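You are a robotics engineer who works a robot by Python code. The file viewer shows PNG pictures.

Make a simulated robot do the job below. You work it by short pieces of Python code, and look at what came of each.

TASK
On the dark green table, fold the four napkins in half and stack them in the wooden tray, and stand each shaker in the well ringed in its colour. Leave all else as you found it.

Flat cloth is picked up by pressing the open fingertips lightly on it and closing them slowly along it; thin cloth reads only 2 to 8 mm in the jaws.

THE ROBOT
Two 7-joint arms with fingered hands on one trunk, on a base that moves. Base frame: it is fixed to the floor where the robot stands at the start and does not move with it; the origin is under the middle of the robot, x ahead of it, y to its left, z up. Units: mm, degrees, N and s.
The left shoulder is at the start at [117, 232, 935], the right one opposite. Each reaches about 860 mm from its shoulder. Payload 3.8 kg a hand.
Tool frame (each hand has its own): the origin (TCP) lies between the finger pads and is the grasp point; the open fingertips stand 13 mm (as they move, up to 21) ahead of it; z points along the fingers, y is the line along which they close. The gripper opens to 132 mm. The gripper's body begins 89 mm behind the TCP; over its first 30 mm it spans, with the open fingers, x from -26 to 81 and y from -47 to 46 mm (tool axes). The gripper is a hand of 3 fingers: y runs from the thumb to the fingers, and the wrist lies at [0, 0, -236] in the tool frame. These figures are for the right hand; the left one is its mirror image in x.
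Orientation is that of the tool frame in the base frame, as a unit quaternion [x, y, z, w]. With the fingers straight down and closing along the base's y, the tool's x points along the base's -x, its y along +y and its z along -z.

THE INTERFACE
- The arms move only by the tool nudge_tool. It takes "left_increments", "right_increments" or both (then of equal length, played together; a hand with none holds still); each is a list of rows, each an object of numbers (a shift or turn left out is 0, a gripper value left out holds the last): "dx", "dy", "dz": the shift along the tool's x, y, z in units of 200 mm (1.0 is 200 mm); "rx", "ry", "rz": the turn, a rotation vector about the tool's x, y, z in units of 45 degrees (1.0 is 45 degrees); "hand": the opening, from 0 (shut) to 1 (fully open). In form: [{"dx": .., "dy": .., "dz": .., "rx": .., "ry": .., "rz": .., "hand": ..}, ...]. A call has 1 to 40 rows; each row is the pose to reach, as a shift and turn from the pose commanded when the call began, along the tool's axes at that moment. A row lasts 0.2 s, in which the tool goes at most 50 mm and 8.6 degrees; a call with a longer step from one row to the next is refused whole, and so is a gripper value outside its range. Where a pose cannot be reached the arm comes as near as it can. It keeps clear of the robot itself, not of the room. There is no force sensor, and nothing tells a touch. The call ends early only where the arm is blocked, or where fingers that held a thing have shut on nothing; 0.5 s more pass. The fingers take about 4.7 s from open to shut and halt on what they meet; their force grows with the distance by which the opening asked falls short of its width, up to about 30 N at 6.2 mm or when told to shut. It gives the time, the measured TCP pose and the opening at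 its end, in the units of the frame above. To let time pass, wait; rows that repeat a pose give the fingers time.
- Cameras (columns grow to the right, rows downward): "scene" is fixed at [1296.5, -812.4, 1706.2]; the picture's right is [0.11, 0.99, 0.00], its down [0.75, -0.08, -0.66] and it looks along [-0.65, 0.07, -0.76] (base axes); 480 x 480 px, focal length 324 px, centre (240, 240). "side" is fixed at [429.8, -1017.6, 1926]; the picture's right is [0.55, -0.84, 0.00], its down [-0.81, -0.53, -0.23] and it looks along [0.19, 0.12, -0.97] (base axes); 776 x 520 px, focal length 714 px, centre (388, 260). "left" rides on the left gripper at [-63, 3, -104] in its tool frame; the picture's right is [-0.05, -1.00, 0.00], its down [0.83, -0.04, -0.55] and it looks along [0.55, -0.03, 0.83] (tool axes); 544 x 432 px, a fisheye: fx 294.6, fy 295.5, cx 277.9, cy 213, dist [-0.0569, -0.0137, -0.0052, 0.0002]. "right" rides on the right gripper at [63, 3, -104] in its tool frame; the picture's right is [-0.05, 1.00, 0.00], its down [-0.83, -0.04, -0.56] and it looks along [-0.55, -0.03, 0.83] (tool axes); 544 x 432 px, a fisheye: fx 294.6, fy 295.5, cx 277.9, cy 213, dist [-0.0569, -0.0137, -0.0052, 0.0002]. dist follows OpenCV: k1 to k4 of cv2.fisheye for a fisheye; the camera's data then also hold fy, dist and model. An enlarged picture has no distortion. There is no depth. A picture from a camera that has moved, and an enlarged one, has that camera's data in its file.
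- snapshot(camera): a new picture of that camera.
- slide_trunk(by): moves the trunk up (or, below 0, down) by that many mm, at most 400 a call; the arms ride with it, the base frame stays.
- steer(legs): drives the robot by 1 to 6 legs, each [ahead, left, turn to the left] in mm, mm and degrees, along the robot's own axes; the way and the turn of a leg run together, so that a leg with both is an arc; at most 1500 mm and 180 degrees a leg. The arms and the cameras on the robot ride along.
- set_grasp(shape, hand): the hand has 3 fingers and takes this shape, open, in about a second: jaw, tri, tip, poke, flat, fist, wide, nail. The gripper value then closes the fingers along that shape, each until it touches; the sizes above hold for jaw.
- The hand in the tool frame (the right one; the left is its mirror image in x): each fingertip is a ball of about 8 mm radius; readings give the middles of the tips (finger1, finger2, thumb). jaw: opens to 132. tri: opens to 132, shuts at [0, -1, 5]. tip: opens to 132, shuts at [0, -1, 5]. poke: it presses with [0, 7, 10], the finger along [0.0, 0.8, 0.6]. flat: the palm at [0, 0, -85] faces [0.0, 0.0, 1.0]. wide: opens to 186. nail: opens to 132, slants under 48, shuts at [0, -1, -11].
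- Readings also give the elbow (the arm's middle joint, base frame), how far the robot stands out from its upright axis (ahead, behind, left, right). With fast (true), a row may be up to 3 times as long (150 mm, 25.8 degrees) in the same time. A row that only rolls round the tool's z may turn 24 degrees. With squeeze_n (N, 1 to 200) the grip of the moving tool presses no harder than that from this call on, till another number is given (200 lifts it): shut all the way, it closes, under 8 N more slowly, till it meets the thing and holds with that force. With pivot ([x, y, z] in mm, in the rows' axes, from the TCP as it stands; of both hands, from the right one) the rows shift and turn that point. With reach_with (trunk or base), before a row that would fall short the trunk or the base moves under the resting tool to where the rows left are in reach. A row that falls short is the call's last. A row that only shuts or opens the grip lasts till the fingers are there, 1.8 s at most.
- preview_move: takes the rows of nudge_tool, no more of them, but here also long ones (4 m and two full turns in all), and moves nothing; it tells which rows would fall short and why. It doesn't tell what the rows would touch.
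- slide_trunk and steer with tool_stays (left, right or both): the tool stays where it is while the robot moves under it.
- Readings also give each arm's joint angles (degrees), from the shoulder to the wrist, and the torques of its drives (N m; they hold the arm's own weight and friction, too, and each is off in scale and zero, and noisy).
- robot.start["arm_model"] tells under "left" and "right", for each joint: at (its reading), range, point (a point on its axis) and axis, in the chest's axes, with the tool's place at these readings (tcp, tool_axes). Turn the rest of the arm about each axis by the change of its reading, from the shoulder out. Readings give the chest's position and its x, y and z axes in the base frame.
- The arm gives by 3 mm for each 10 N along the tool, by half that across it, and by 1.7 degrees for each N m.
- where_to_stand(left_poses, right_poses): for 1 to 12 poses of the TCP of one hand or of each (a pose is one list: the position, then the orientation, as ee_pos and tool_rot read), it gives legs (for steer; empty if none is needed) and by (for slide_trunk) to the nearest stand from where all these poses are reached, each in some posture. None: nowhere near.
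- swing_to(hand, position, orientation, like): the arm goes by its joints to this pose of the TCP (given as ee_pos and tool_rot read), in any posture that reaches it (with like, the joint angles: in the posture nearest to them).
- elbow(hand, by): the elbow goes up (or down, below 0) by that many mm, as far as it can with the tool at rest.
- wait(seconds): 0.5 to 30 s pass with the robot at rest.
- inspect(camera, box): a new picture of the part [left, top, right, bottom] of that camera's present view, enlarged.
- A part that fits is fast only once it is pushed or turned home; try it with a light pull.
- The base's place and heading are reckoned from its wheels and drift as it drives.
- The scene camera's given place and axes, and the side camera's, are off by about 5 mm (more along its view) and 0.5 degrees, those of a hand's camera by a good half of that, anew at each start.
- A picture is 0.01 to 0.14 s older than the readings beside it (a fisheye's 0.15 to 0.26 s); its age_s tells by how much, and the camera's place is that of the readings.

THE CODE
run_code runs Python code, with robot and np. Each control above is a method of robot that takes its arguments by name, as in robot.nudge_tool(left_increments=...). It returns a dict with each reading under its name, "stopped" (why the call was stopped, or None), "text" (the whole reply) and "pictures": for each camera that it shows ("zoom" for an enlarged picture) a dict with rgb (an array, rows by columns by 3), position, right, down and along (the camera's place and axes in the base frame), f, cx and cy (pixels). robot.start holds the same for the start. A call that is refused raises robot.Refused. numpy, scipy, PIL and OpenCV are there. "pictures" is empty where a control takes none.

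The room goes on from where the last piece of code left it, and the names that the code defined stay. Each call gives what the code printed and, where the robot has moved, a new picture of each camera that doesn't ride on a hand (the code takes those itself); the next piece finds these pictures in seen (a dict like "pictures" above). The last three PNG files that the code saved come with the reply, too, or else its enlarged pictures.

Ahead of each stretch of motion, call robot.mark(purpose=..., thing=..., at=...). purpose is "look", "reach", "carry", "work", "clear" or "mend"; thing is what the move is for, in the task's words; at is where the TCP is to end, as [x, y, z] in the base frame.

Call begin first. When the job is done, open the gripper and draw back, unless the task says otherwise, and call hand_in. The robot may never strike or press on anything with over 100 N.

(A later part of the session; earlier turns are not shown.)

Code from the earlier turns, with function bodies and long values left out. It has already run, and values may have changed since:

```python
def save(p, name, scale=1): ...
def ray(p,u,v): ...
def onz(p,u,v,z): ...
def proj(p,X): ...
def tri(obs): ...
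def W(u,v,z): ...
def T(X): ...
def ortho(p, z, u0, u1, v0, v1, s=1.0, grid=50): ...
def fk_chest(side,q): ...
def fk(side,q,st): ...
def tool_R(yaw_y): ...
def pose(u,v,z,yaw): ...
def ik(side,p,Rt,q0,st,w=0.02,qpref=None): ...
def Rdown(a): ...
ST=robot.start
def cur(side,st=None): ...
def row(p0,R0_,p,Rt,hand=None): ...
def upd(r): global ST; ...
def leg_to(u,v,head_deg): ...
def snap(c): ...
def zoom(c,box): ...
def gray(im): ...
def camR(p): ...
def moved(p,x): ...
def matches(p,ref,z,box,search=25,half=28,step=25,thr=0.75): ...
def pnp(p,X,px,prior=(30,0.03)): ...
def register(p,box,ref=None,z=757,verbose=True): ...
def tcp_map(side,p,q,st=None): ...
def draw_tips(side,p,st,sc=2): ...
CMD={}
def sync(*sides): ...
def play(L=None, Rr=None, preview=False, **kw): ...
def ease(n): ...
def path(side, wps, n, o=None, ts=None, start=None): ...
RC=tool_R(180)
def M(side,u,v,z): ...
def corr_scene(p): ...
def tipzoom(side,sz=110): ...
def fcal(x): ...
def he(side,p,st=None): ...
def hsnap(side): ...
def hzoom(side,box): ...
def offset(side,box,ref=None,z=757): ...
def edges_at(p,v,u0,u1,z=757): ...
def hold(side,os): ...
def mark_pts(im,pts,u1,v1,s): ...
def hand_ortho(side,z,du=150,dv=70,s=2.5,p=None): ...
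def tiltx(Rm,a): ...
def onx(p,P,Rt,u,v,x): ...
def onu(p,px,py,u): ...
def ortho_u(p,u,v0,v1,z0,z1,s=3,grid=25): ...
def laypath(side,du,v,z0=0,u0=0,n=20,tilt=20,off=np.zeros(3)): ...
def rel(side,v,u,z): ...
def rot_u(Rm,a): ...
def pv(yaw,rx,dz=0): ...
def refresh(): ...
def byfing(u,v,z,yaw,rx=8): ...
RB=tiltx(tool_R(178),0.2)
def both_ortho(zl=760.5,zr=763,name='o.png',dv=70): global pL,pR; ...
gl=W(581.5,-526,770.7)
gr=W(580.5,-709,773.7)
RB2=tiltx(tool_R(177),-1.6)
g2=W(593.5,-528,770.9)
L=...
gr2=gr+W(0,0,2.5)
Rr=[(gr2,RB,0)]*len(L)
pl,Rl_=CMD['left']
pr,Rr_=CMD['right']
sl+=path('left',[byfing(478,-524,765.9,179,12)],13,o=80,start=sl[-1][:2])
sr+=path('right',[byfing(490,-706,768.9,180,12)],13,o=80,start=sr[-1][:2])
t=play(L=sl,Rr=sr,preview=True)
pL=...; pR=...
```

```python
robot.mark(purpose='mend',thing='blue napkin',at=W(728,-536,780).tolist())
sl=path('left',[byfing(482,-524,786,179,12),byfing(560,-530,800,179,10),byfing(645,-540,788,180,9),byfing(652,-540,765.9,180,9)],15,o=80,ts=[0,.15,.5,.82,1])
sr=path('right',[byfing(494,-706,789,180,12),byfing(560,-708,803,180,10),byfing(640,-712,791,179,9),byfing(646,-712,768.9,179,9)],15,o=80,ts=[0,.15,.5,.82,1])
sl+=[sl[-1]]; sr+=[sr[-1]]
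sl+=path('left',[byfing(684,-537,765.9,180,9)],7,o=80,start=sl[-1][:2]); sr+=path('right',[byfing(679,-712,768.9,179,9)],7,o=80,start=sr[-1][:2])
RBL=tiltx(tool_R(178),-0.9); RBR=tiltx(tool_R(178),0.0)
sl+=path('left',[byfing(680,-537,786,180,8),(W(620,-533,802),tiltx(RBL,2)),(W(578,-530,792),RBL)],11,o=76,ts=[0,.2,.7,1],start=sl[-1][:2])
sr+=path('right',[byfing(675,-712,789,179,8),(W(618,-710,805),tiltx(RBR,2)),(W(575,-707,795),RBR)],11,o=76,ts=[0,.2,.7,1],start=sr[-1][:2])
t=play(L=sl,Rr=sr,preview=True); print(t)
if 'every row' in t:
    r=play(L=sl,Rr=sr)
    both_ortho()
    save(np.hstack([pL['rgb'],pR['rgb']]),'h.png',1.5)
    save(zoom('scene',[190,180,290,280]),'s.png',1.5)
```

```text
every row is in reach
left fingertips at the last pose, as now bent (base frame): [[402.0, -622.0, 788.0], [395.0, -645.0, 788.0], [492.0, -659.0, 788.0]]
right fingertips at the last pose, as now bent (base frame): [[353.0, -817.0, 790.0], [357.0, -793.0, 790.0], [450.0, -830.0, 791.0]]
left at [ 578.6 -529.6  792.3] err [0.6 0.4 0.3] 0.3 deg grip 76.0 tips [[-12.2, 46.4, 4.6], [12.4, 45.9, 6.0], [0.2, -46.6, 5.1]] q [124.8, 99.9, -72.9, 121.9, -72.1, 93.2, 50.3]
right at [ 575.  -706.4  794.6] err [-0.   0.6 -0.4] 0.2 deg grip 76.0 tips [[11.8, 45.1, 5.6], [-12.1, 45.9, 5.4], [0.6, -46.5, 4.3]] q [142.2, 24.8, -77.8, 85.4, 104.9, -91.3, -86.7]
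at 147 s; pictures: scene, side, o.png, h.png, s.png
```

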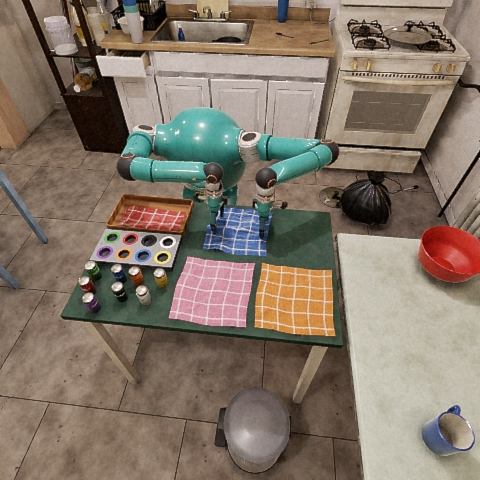

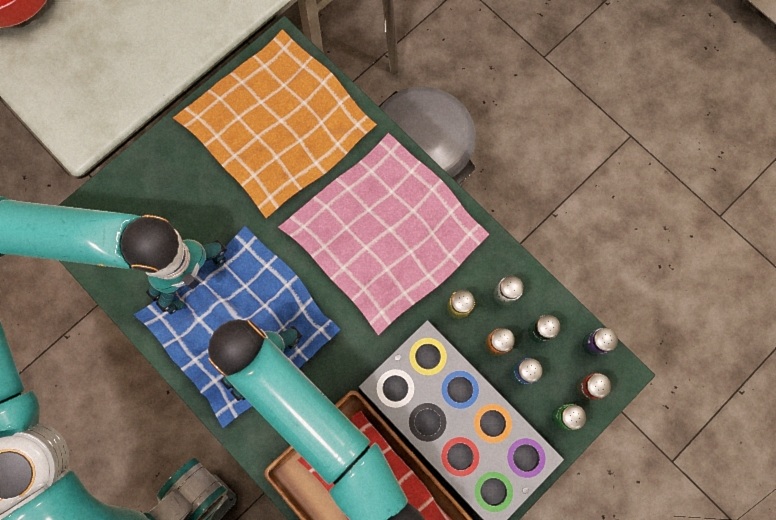

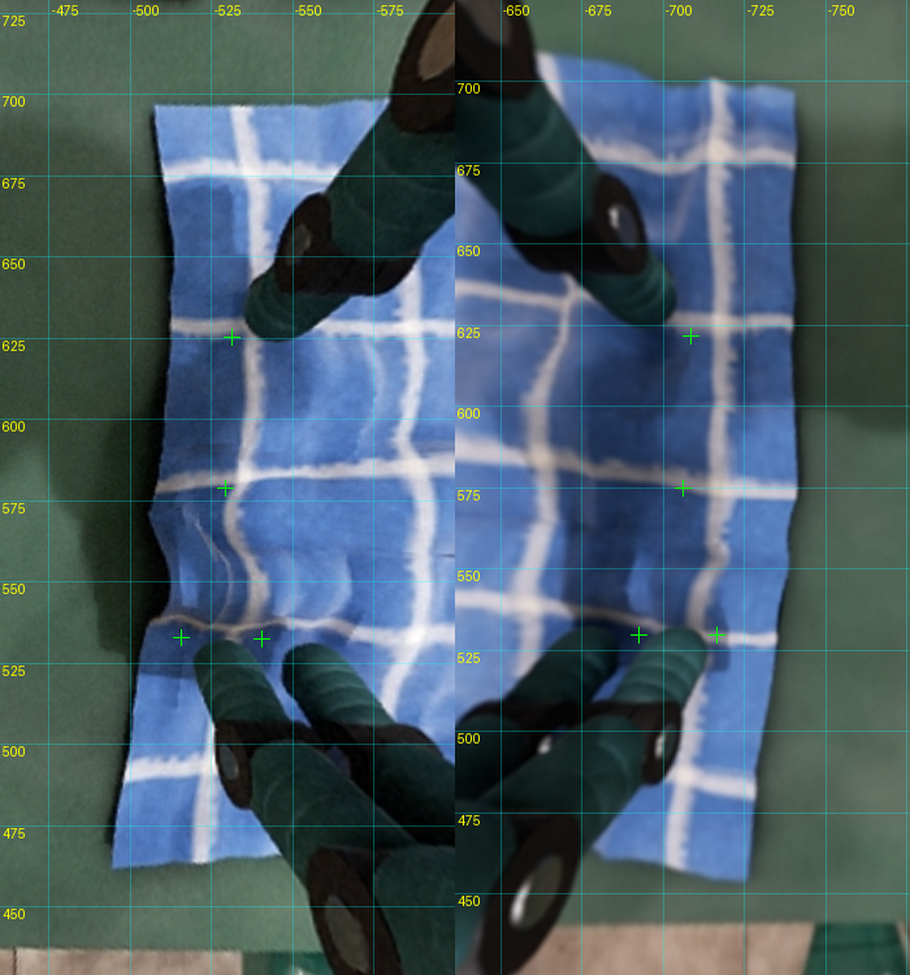

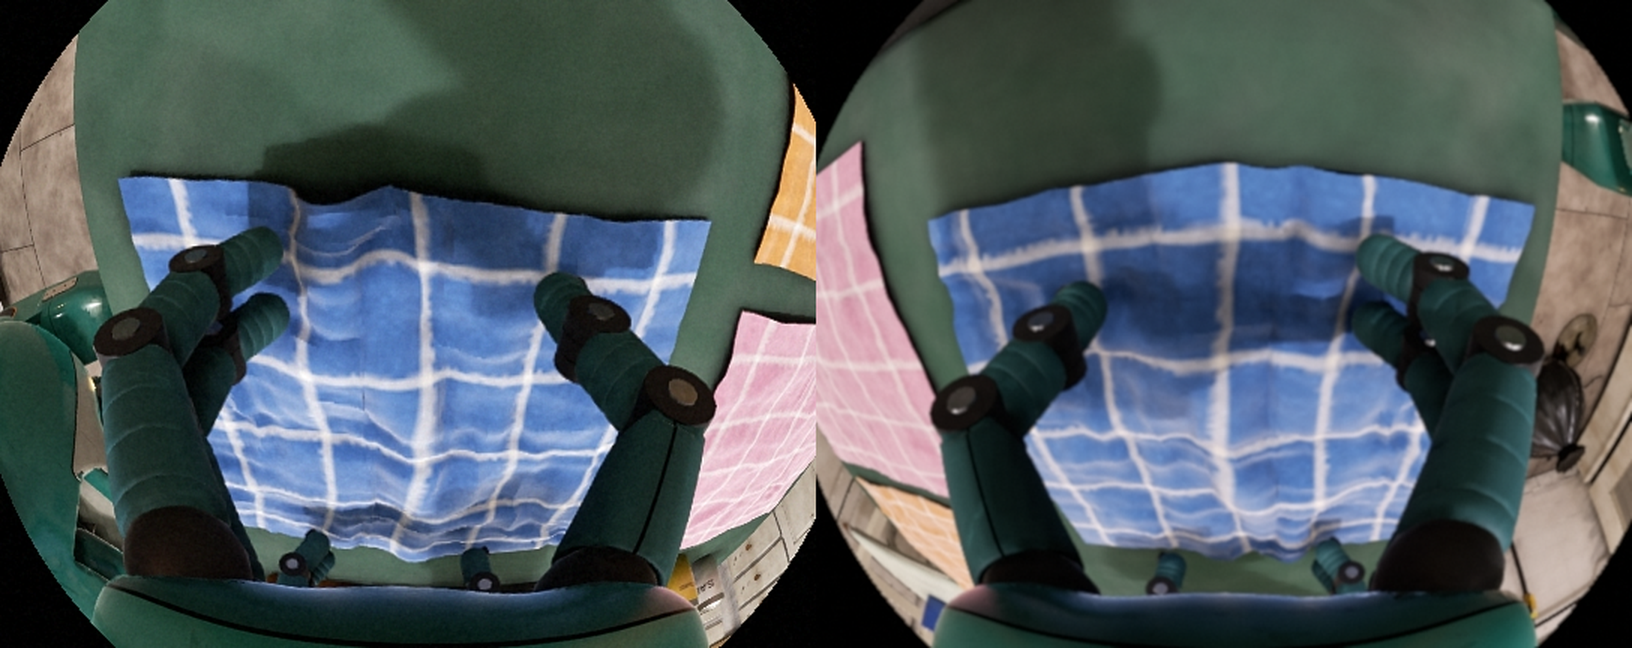

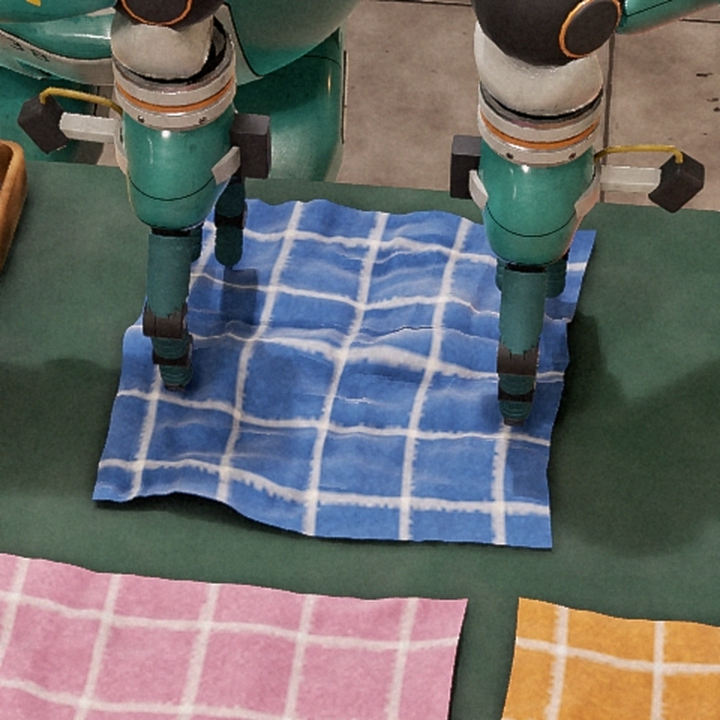

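```python
robot.mark(purpose='work',thing='blue napkin',at=W(587,-532,771).tolist())
gl=W(587.5,-532.5,770.7); gr=W(579,-712,773.7)
L=path('left',[(gl+W(-1,0,9),RBL),(gl,RBL)],5,o=72)+[(gl,RBL,72),(gl,RBL,36)]; Rr=path('right',[(gr+W(-0.5,0,9),RBR),(gr,RBR)],5,o=72)+[(gr,RBR,72),(gr,RBR,36)]
r=play(L=L,Rr=Rr)
both_ortho()
save(np.hstack([pL['rgb'],pR['rgb']]),'h.png',1.5)
save(zoom('scene',[190,180,290,280]),'s.png',1.5)
```

```text
left at [ 587.4 -532.4  771.2] err [-0.1  0.1  0.5] 0.1 deg grip 18.3 tips [[-11.6, 8.9, 0.7], [12.2, 8.2, 1.3], [0.5, -4.1, -3.3]] q [122.2, 98.3, -74.0, 121.2, -74.7, 90.5, 50.2]
right at [ 578.9 -711.2  773.3] err [-0.1  0.8 -0.4] 0.2 deg grip 19.9 tips [[12.0, 9.2, 0.2], [-11.9, 8.5, -0.4], [0.3, -3.0, -3.8]] q [140.6, 25.4, -79.7, 86.7, 103.6, -89.0, -86.8]
at 150 s; pictures: scene, side, o.png, h.png, s.png
```

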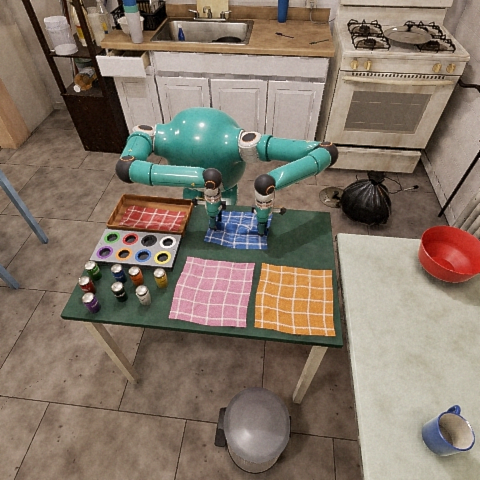

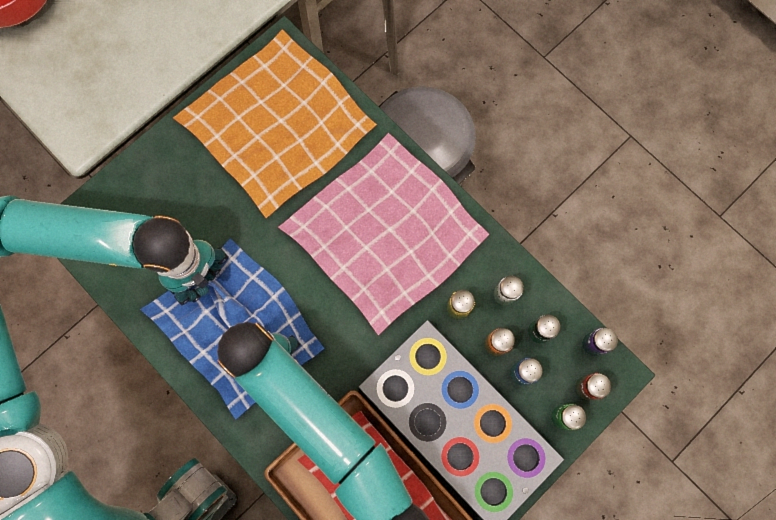

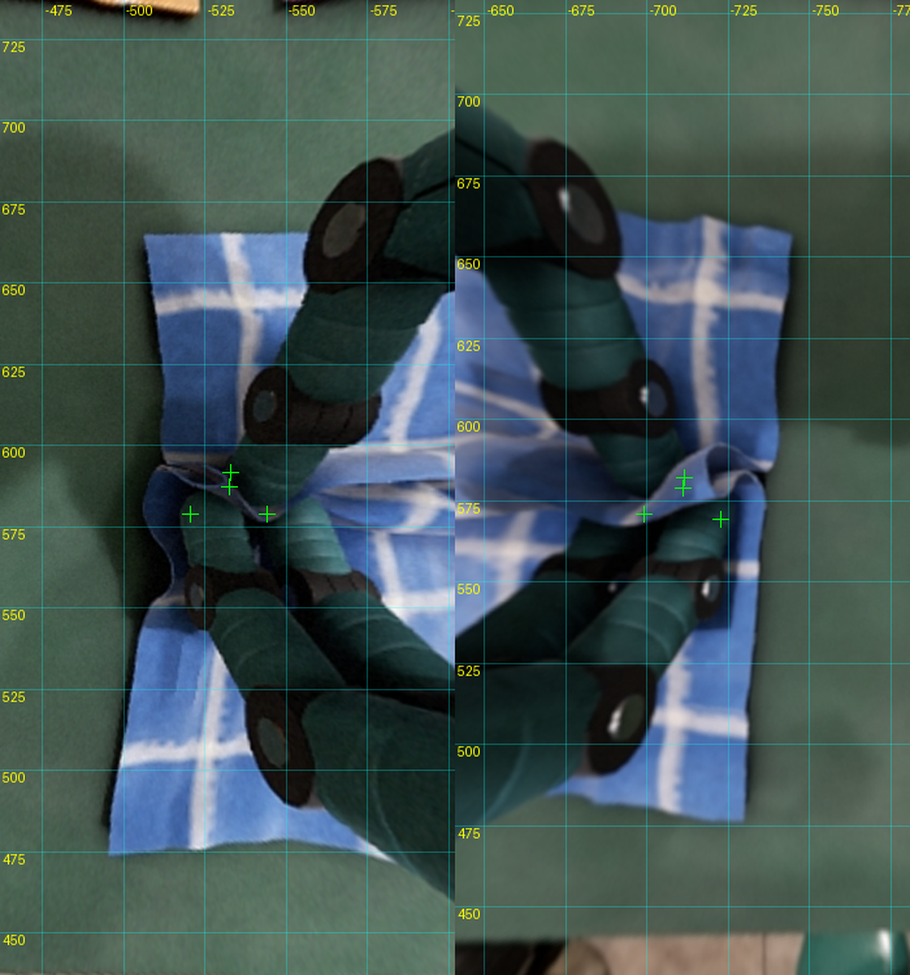

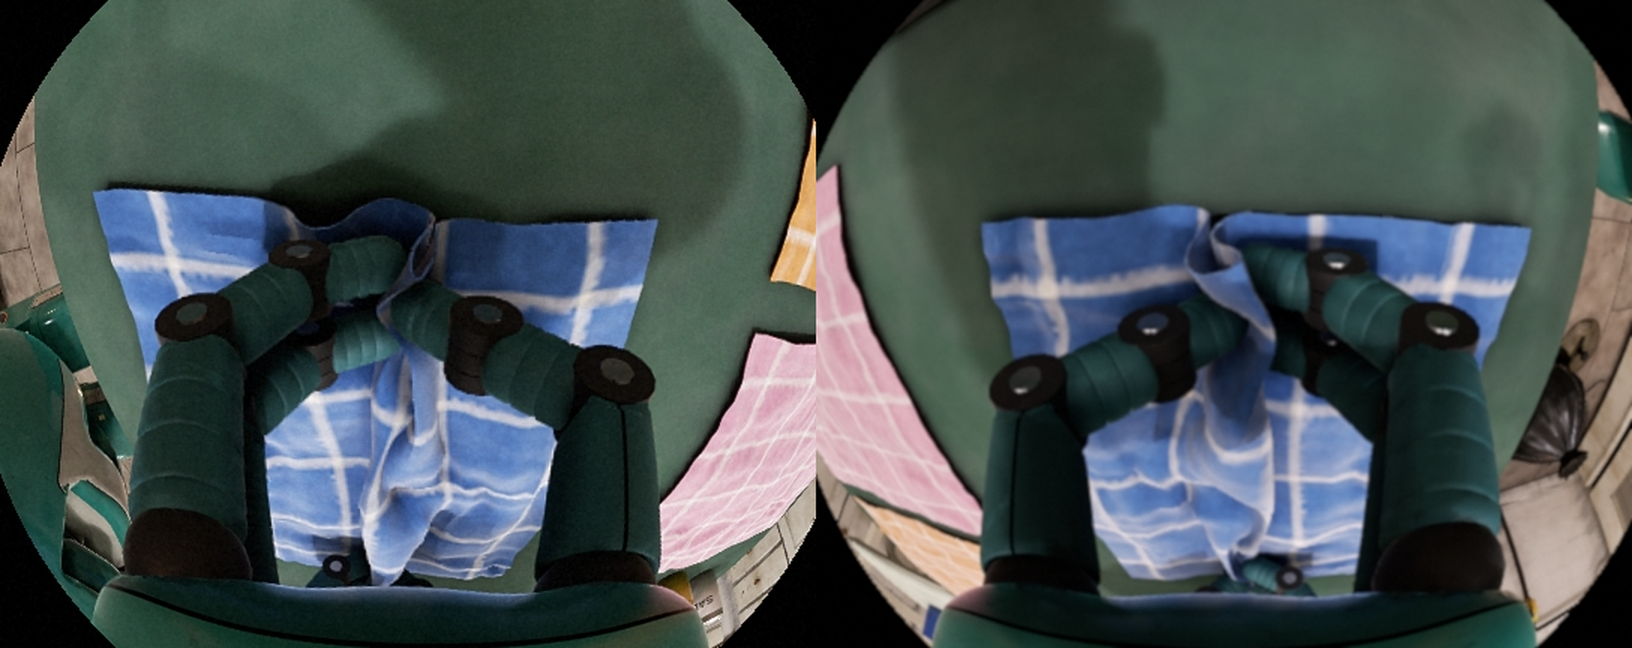

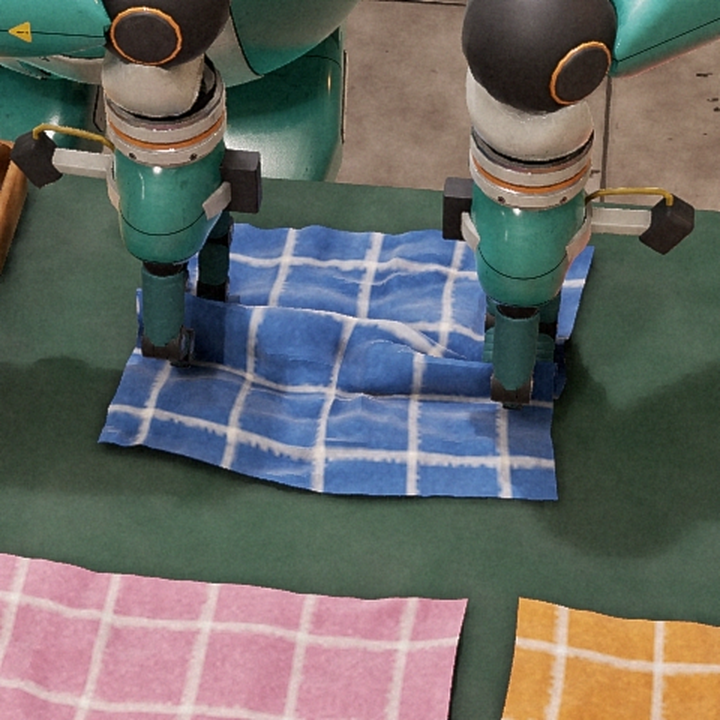

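```python
robot.mark(purpose='work',thing='blue napkin',at=W(587,-532,774).tolist())
RF=tiltx(tool_R(178),2.0)
def feed(side,v,uth,zc,o):
    # thumb stays at uth; fingers reach out, press, and come back
    p,Rm=CMD[side]; c=uth-9-o/2
    s=[(p+W(0,0,4),Rm,None),(p+W(0,0,7),Rm,None)]
    for k in range(1,8):
        f=k/7; s.append((W(T(p)[0]+(c-T(p)[0])*f,v,zc+5),RF,o))
    s+=[(W(c,v,zc+4),RF,o),(W(c,v,zc+1),RF,o),(W(c,v,zc-1.8),RF,o),(W(c,v,zc-2),RF,o)]
    for k in range(1,8):
        s.append((W(c+min(o/2,2.8*k),v,zc-2 if 2.8*k<o/2+2 else zc),RF,0))
    s+=[(W(c+o/2,v,zc+1.5),RF,0)]*2
    return s
L=feed('left',-532.5,597,774.0,34); Rr=feed('right',-712,590.5,777.0,22)
r=play(L=L,Rr=Rr)
both_ortho()
save(np.hstack([pL['rgb'],pR['rgb']]),'h.png',1.5)
save(zoom('scene',[190,180,290,280]),'s.png',1.5)
```

```text
left at [ 588.6 -532.5  776.7] err [ 0.6 -0.   1.2] 0.2 deg grip 0.4 tips [[-11.9, 6.3, 5.9], [11.8, 14.4, 1.0], [0.0, -1.8, 1.7]] q [121.5, 99.7, -72.2, 123.2, -76.0, 89.3, 50.9]
right at [ 582.1 -711.   778.5] err [0.6 1.  0. ] 0.1 deg grip 0.0 tips [[12.2, 7.8, 5.7], [-11.7, 11.8, 3.1], [0.1, -0.5, 3.2]] q [141.0, 25.4, -79.3, 87.2, 102.2, -89.6, -86.1]
at 155 s; pictures: scene, side, o.png, h.png, s.png
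```

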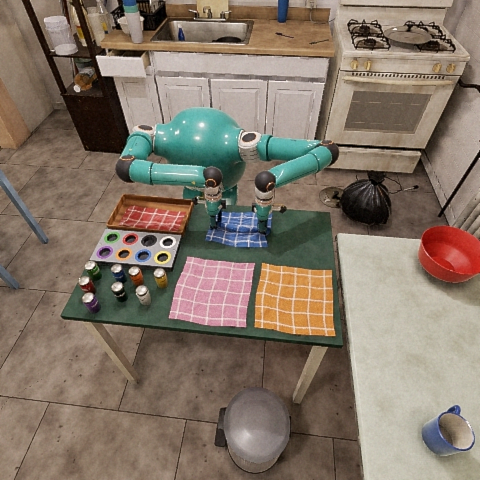

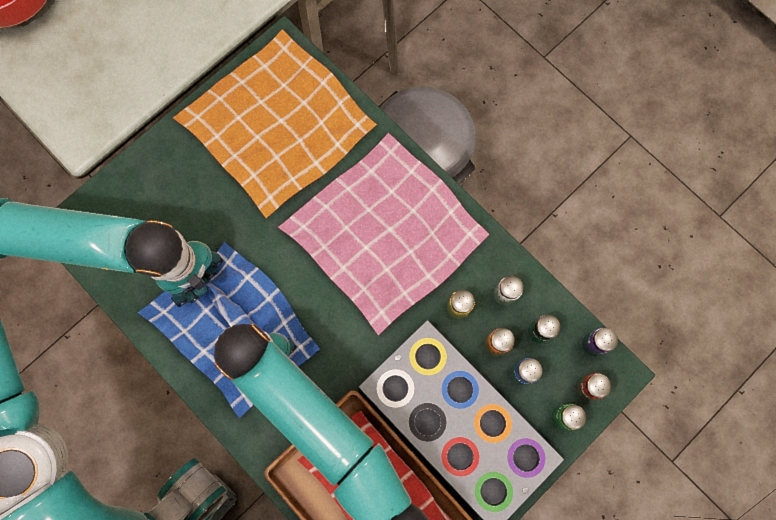

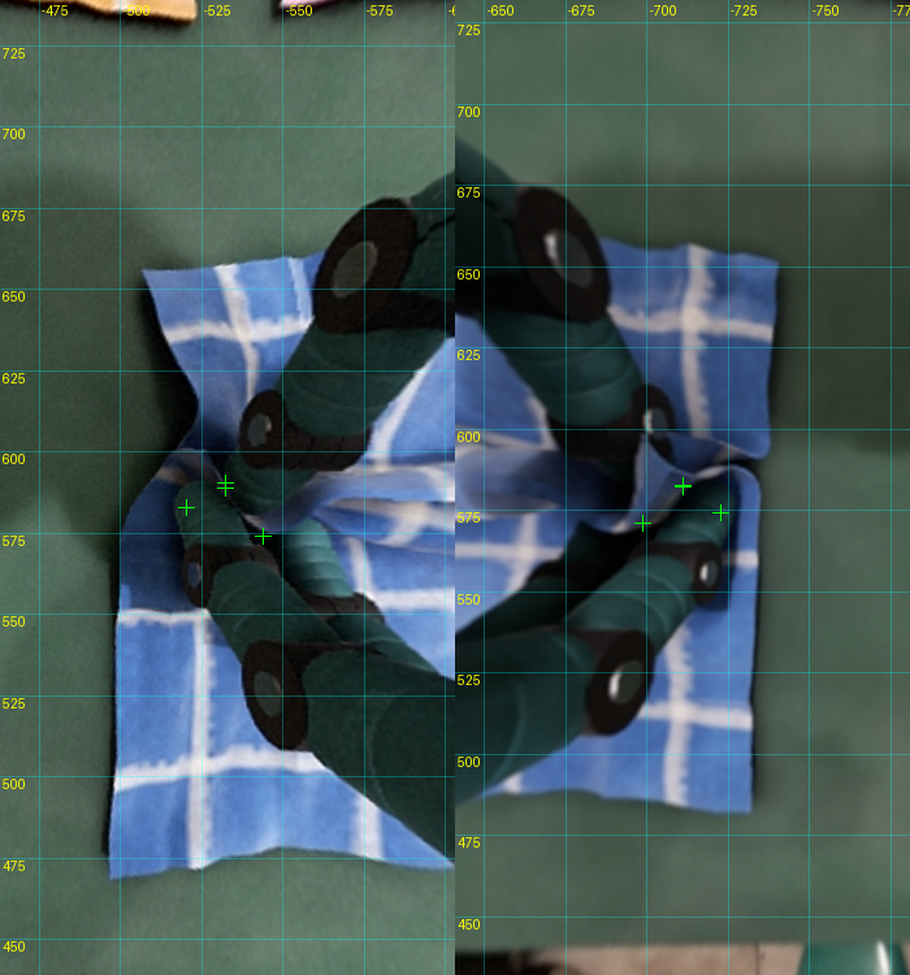

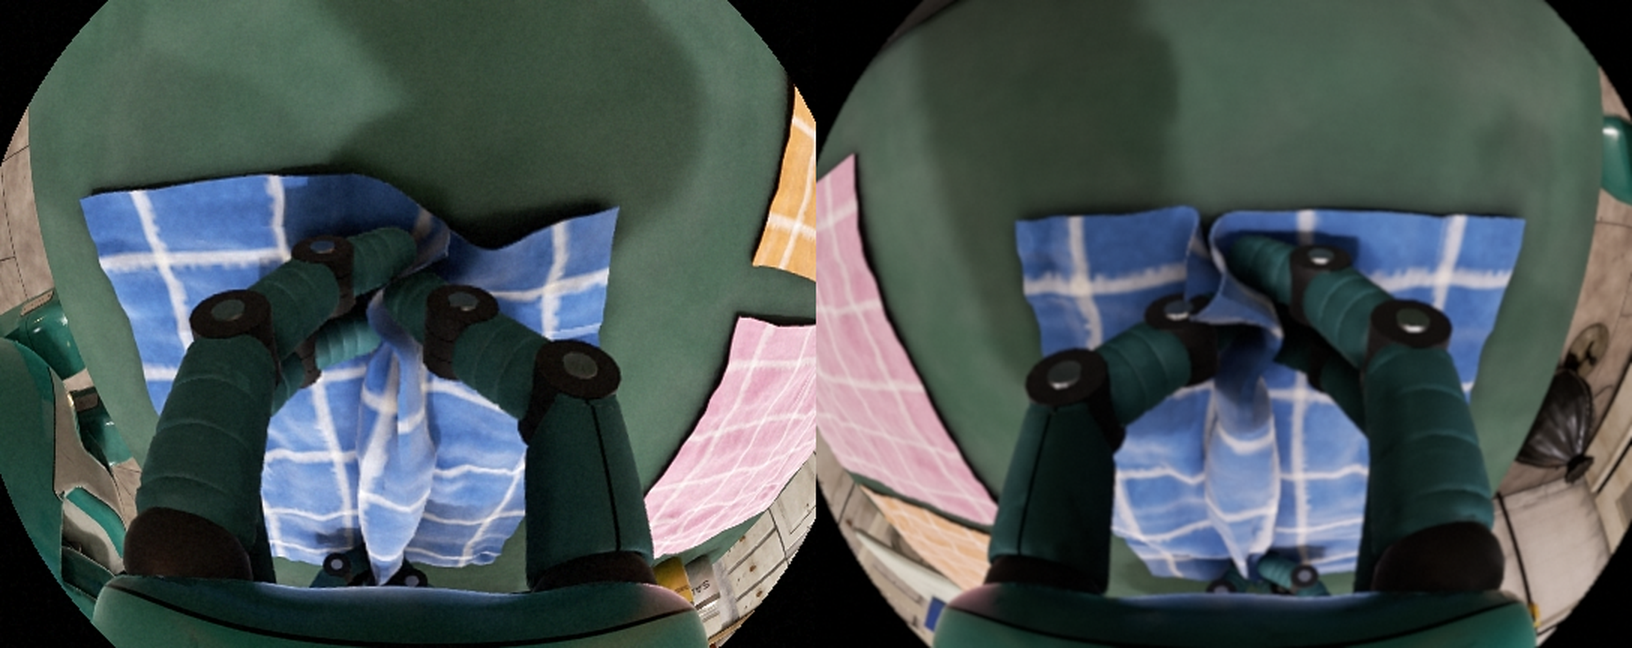

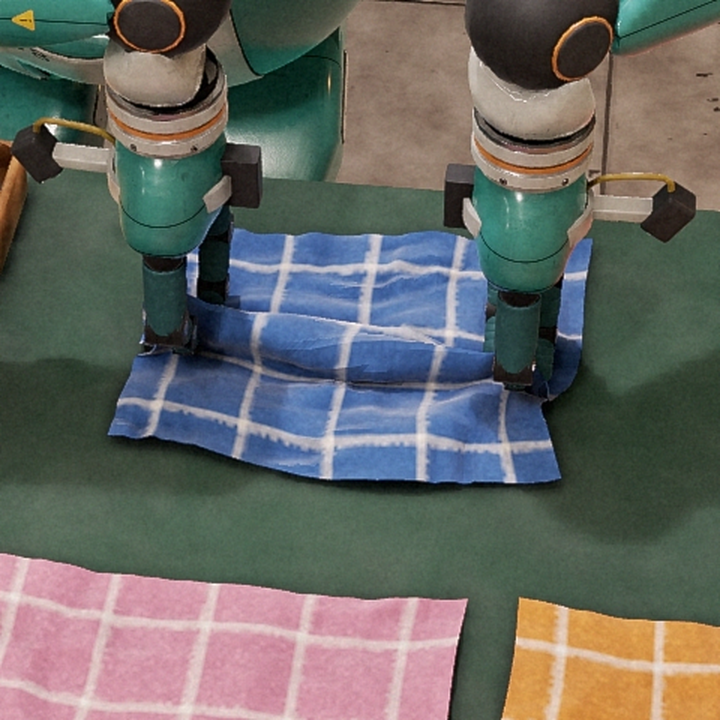

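```python
robot.mark(purpose='mend',thing='blue napkin',at=W(611,-530,775).tolist())
FT=np.array([0,34,5.])
pl,Rl_=CMD['left'];pr,Rr_=CMD['right']
sl=[(pl+W(0,0,3),Rl_,None),(pl+W(0,0,3),Rl_,52),(pl+W(0,0,3),Rl_,52),(pl+W(0,0,3),Rl_,52)]
sr=[(pr+W(0,0,3),Rr_,None),(pr+W(0,0,3),Rr_,52),(pr+W(0,0,3),Rr_,52),(pr+W(0,0,3),Rr_,52)]
sl+=path('left',[byfing(540,-529,773,178,6),byfing(538,-529,765.7,178,7)],6,o=52,start=sl[-1][:2])
sr+=path('right',[byfing(546,-711,776,178,6),byfing(545,-711,768.7,178,7)],6,o=52,start=sr[-1][:2])
sl+=[sl[-1]]; sr+=[sr[-1]]
sl+=path('left',[byfing(578,-530,765.7,178,7)],10,o=52,start=sl[-1][:2]); sr+=path('right',[byfing(573,-711,768.7,178,7)],10,o=52,start=sr[-1][:2])
r=play(L=sl,Rr=sr)
both_ortho()
save(np.hstack([pL['rgb'],pR['rgb']]),'h.png',1.5)
save(zoom('scene',[190,180,290,280]),'s.png',1.5)
```

```text
left at [ 609.6 -531.1  777.6] err [-1.5  0.1  2.8] 0.4 deg grip 51.9 tips [[-12.4, 33.3, 4.4], [11.5, 33.4, 5.5], [0.1, -34.9, 3.2]] q [125.2, 99.7, -76.7, 122.5, -79.6, 85.7, 50.3]
right at [ 603.6 -711.2  781.3] err [-2.5  0.9  3.5] 0.5 deg grip 54.2 tips [[12.1, 39.9, 4.3], [-12.5, 34.0, 5.1], [0.6, -35.0, 4.1]] q [142.3, 25.4, -81.0, 86.3, 99.0, -88.6, -87.1]
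at 161 s; pictures: scene, side, o.png, h.png, s.png
```

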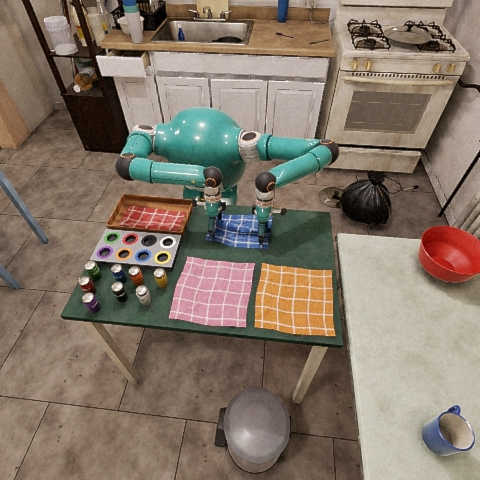

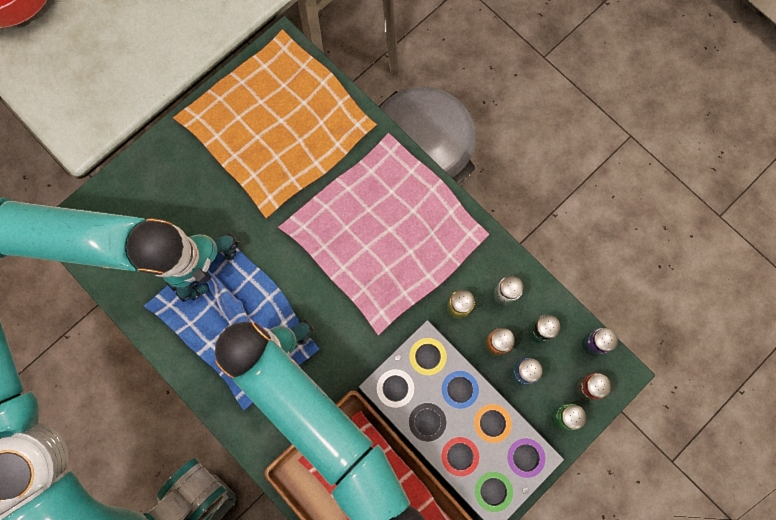

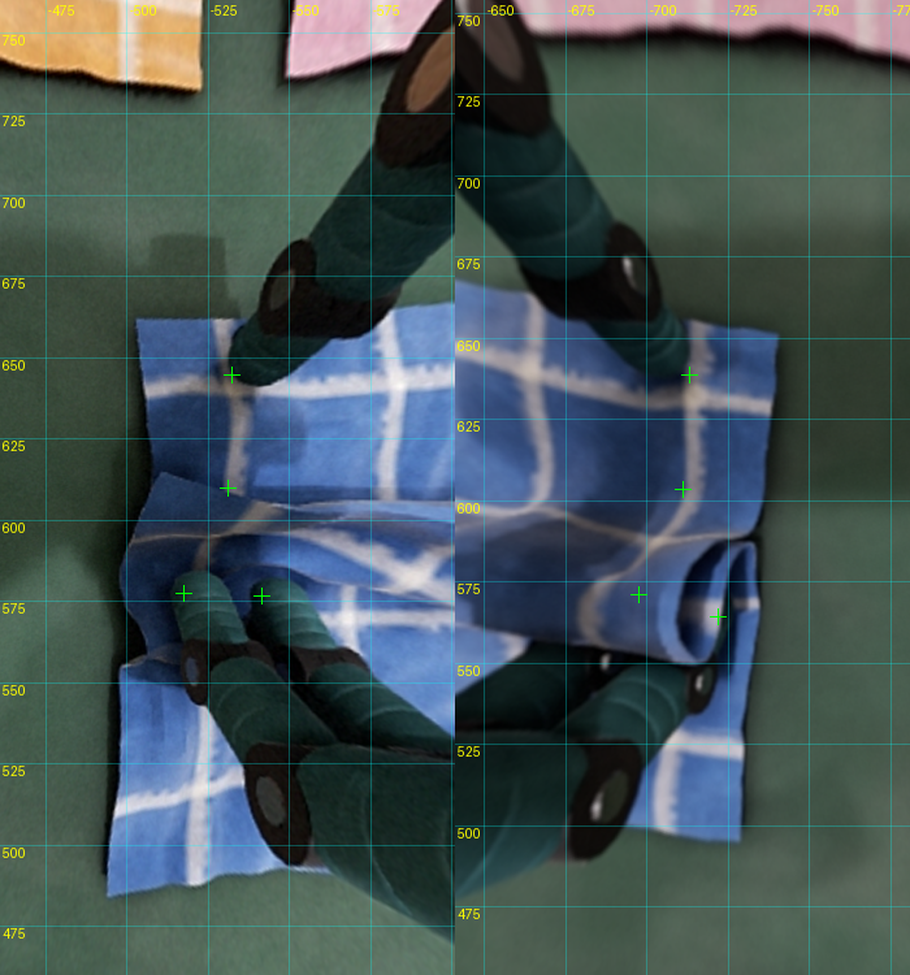

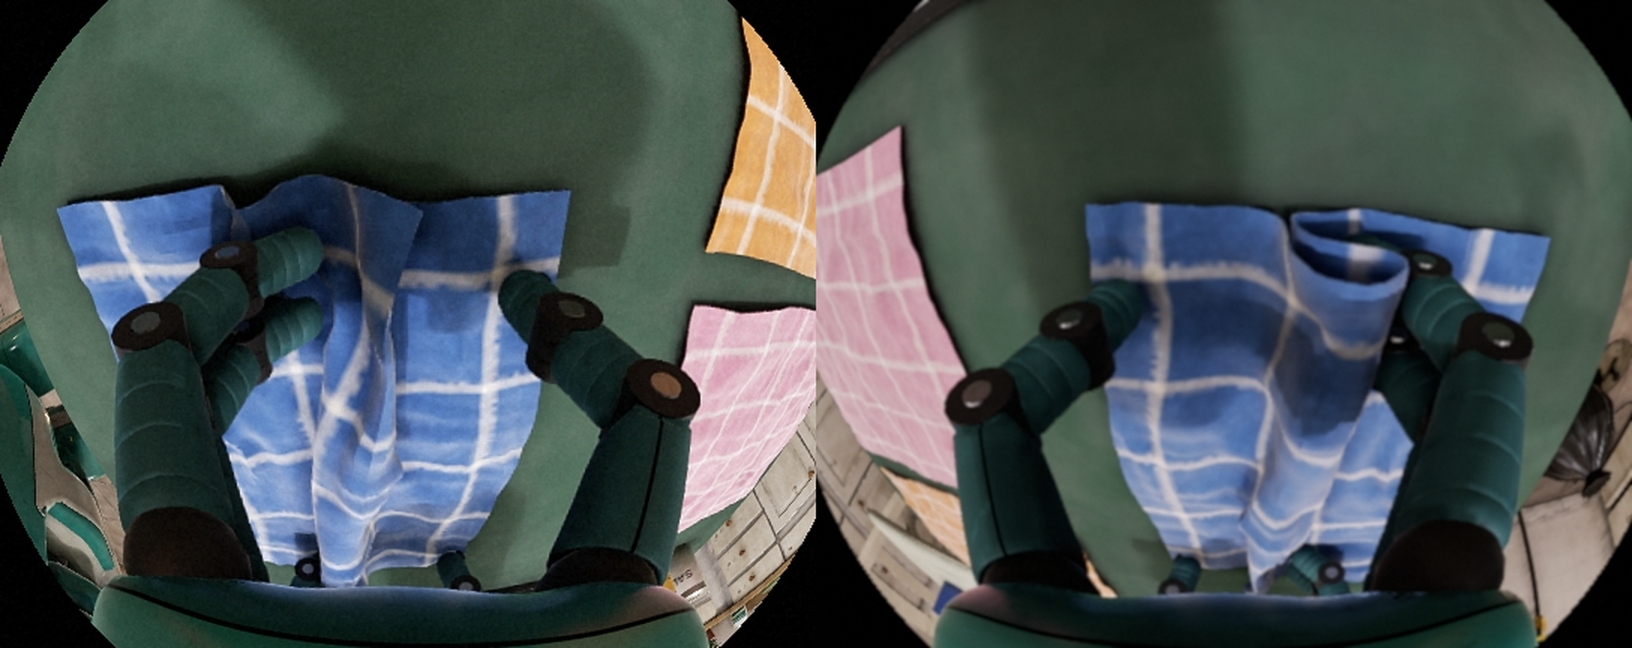

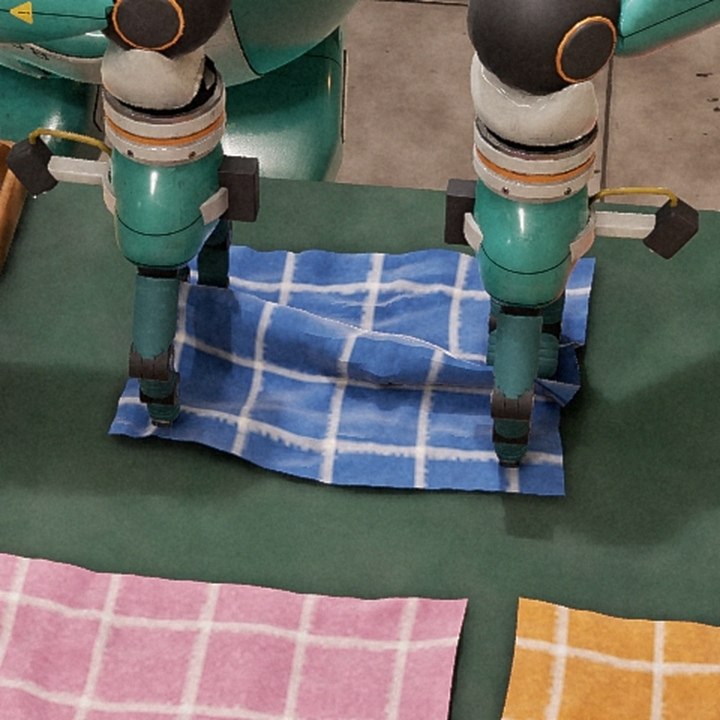

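```python
robot.mark(purpose='work',thing='blue napkin',at=W(584,-530,774).tolist())
RF=tiltx(tool_R(178),3.0); R0_=tool_R(178)
pl,Rl_=CMD['left'];pr,Rr_=CMD['right']
gl=W(584,-530,773.6); gr=W(580,-711,779)
sl=path('left',[(pl+W(-4,0,18),Rl_),(W(590,-530,792),RF),(gl+W(0,0,8),RF),(gl,RF)],10,o=70,ts=[0,.3,.55,.8,1])
sr=path('right',[(pr+W(-3,0,5),Rr_),(gr,R0_)],10,o=50,ts=[0,.25,1])
sl+=[(gl,RF,70),(gl,RF,0),(gl,RF,0),(gl+W(0,0,2),RF,0)]; sr+=[(gr,R0_,50),(gr,R0_,0),(gr,R0_,0),(gr,R0_,0)]
r=play(L=sl,Rr=sr)
both_ortho()
save(np.hstack([pL['rgb'],pR['rgb']]),'h.png',1.5)
save(zoom('scene',[190,180,290,280]),'s.png',1.5)
```

```text
left at [ 584.  -530.2  776.3] err [-0.  -0.2  0.7] 0.2 deg grip 6.6 tips [[-12.0, 21.5, 3.3], [12.0, 19.0, 4.8], [-0.4, 9.9, -2.7]] q [124.4, 101.3, -75.4, 124.9, -76.3, 87.9, 51.1]
right at [ 580.  -710.3  778.9] err [-0.   0.7 -0.1] 0.5 deg grip 0.0 tips [[12.0, 5.2, 5.3], [-12.0, 5.1, 6.5], [0.2, -6.2, 5.2]] q [140.6, 25.0, -78.8, 85.9, 103.5, -90.2, -87.1]
at 167 s; pictures: scene, side, o.png, h.png, s.png
```

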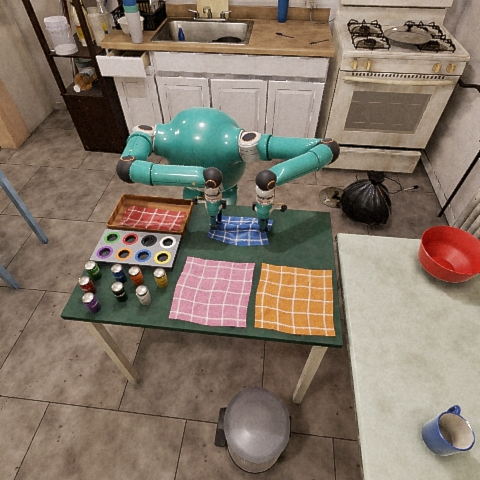

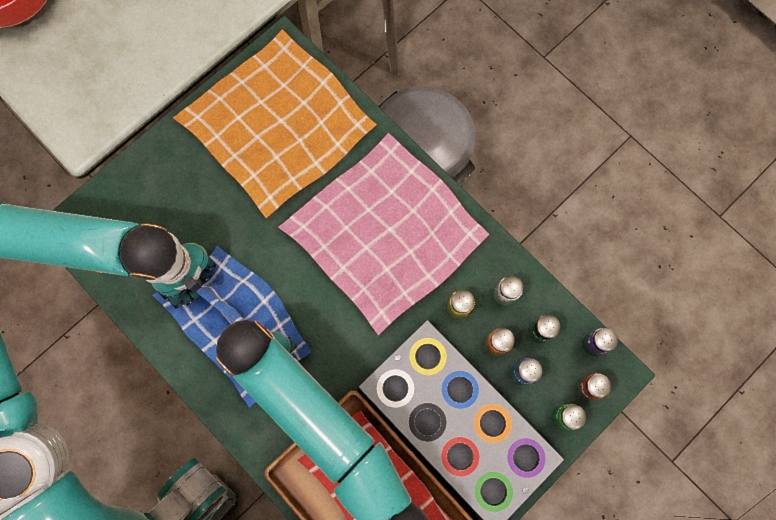

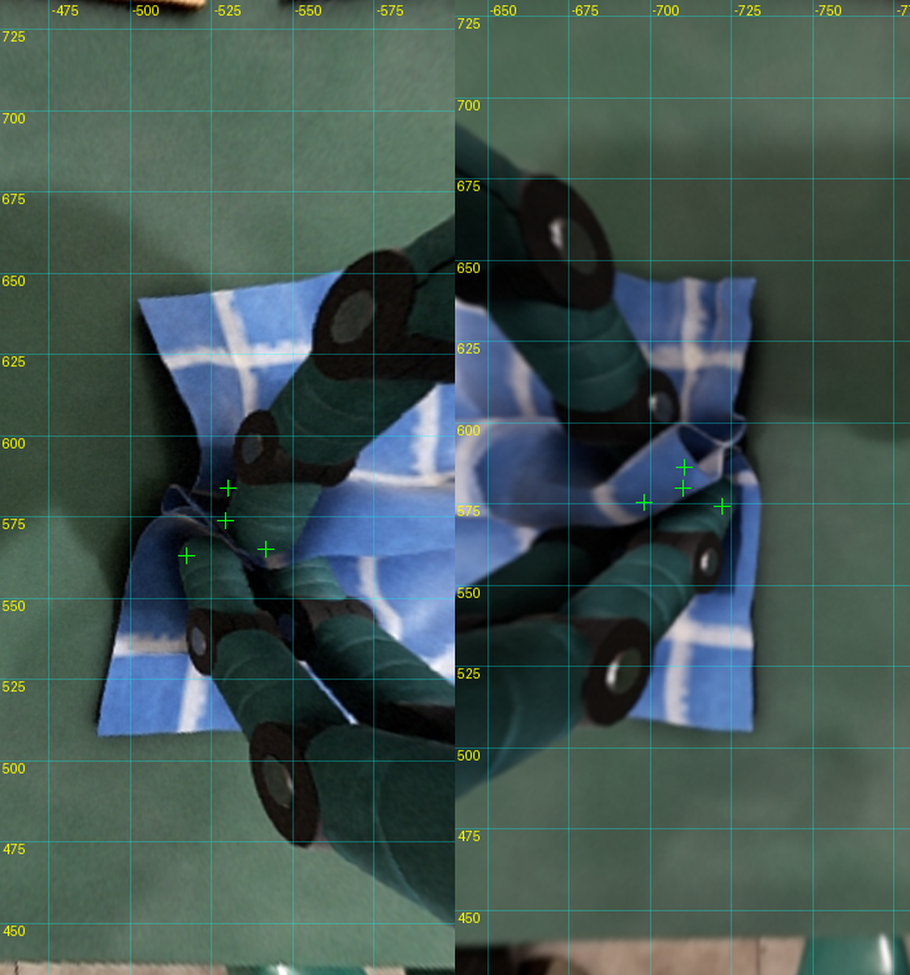

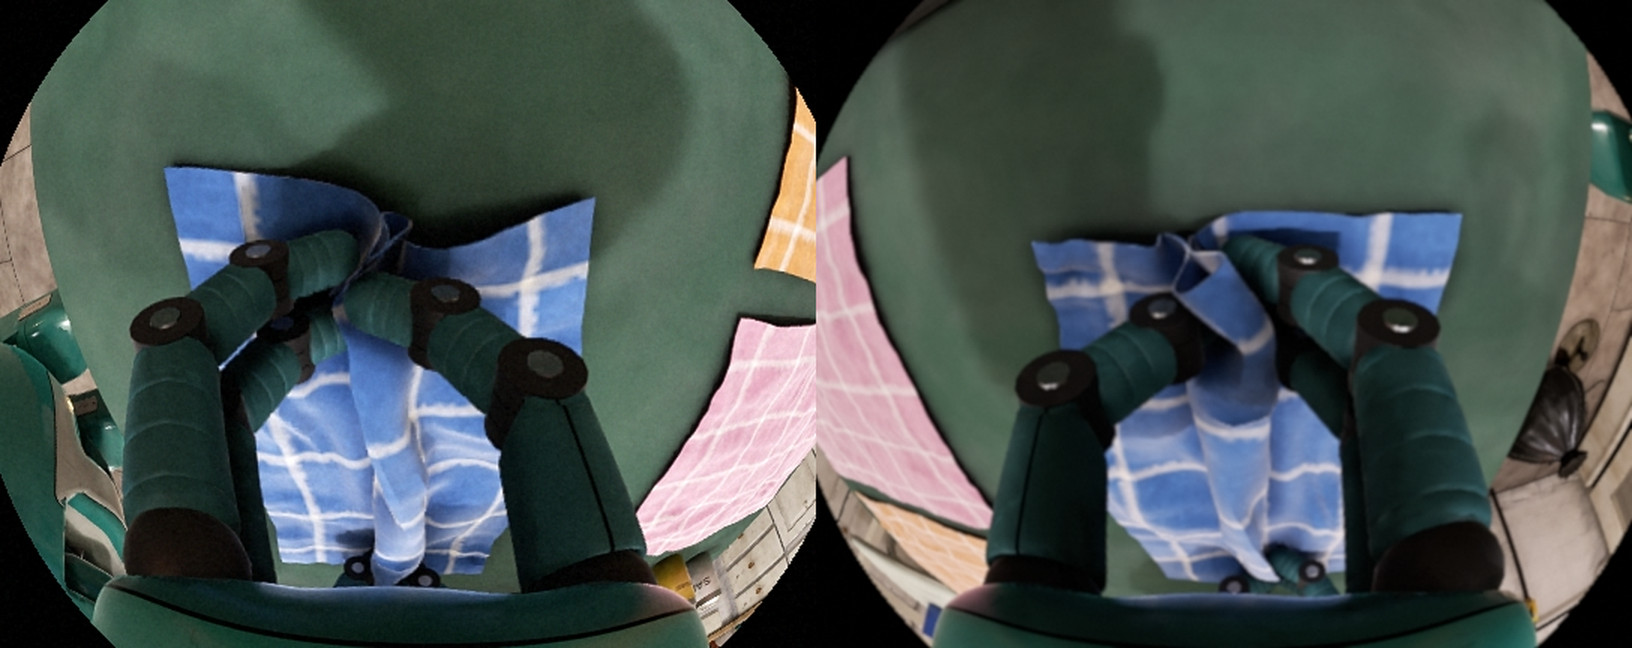

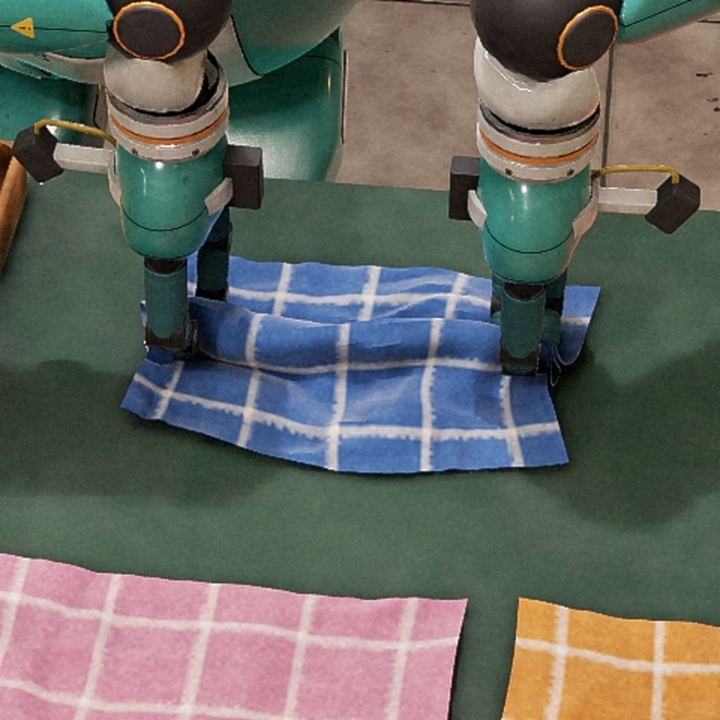

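```python
robot.mark(purpose='carry',thing='blue napkin',at=W(545,-1071,797).tolist())
sync()
pl,Rl_=CMD['left'];pr,Rr_=CMD['right']
mL=path('left',[(pl+W(0,-1,20),Rl_),(W(582,-545,870),RC),(W(545,-700,905),RC),(W(492,-893,893),RC)],26,ts=[0,.1,.3,.62,1])
mR=path('right',[(pr+W(0,1,20),Rr_),(W(574,-723,872),RC),(W(535,-878,907),RC),(W(480,-1071,895),RC)],26,ts=[0,.1,.3,.62,1])
t=play(L=mL,Rr=mR,preview=True); print(t)
if 'every row' in t:
    r=play(L=mL,Rr=mR)
    pL=hsnap('left');pR=hsnap('right')
    save(np.hstack([pL['rgb'],pR['rgb']]),'h.png',1.5)
    zs=corr_scene(zoom('scene',[105,150,205,250])); save(zs,'s.png',1.6)
    save(ortho_u(zs,483,-1120,-820,770,950),'o.png')
```

```text
every row is in reach
left fingertips at the last pose, as now bent (base frame): [[260.0, -963.0, 889.0], [258.0, -988.0, 887.0], [269.0, -978.0, 894.0]]
right fingertips at the last pose, as now bent (base frame): [[222.0, -1163.0, 888.0], [227.0, -1140.0, 888.0], [235.0, -1154.0, 889.0]]
left at [ 490.9 -893.   891.6] err [-1.1 -0.  -1.4] 0.4 deg grip 5.1 tips [[-12.5, 20.4, 3.1], [12.2, 18.7, 5.0], [0.0, 9.5, -1.0]] q [153.2, 38.5, -72.6, 104.9, -60.0, 94.3, 102.9]
right at [  480.8 -1071.4   893.4] err [ 0.8 -0.4 -1.6] 0.3 deg grip 0.0 tips [[12.0, 5.2, 5.3], [-12.0, 5.1, 6.5], [0.2, -6.2, 5.2]] q [137.9, 94.6, -58.6, 131.7, 128.0, -105.5, -104.8]
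at 173 s; pictures: scene, side, h.png, s.png, o.png
```

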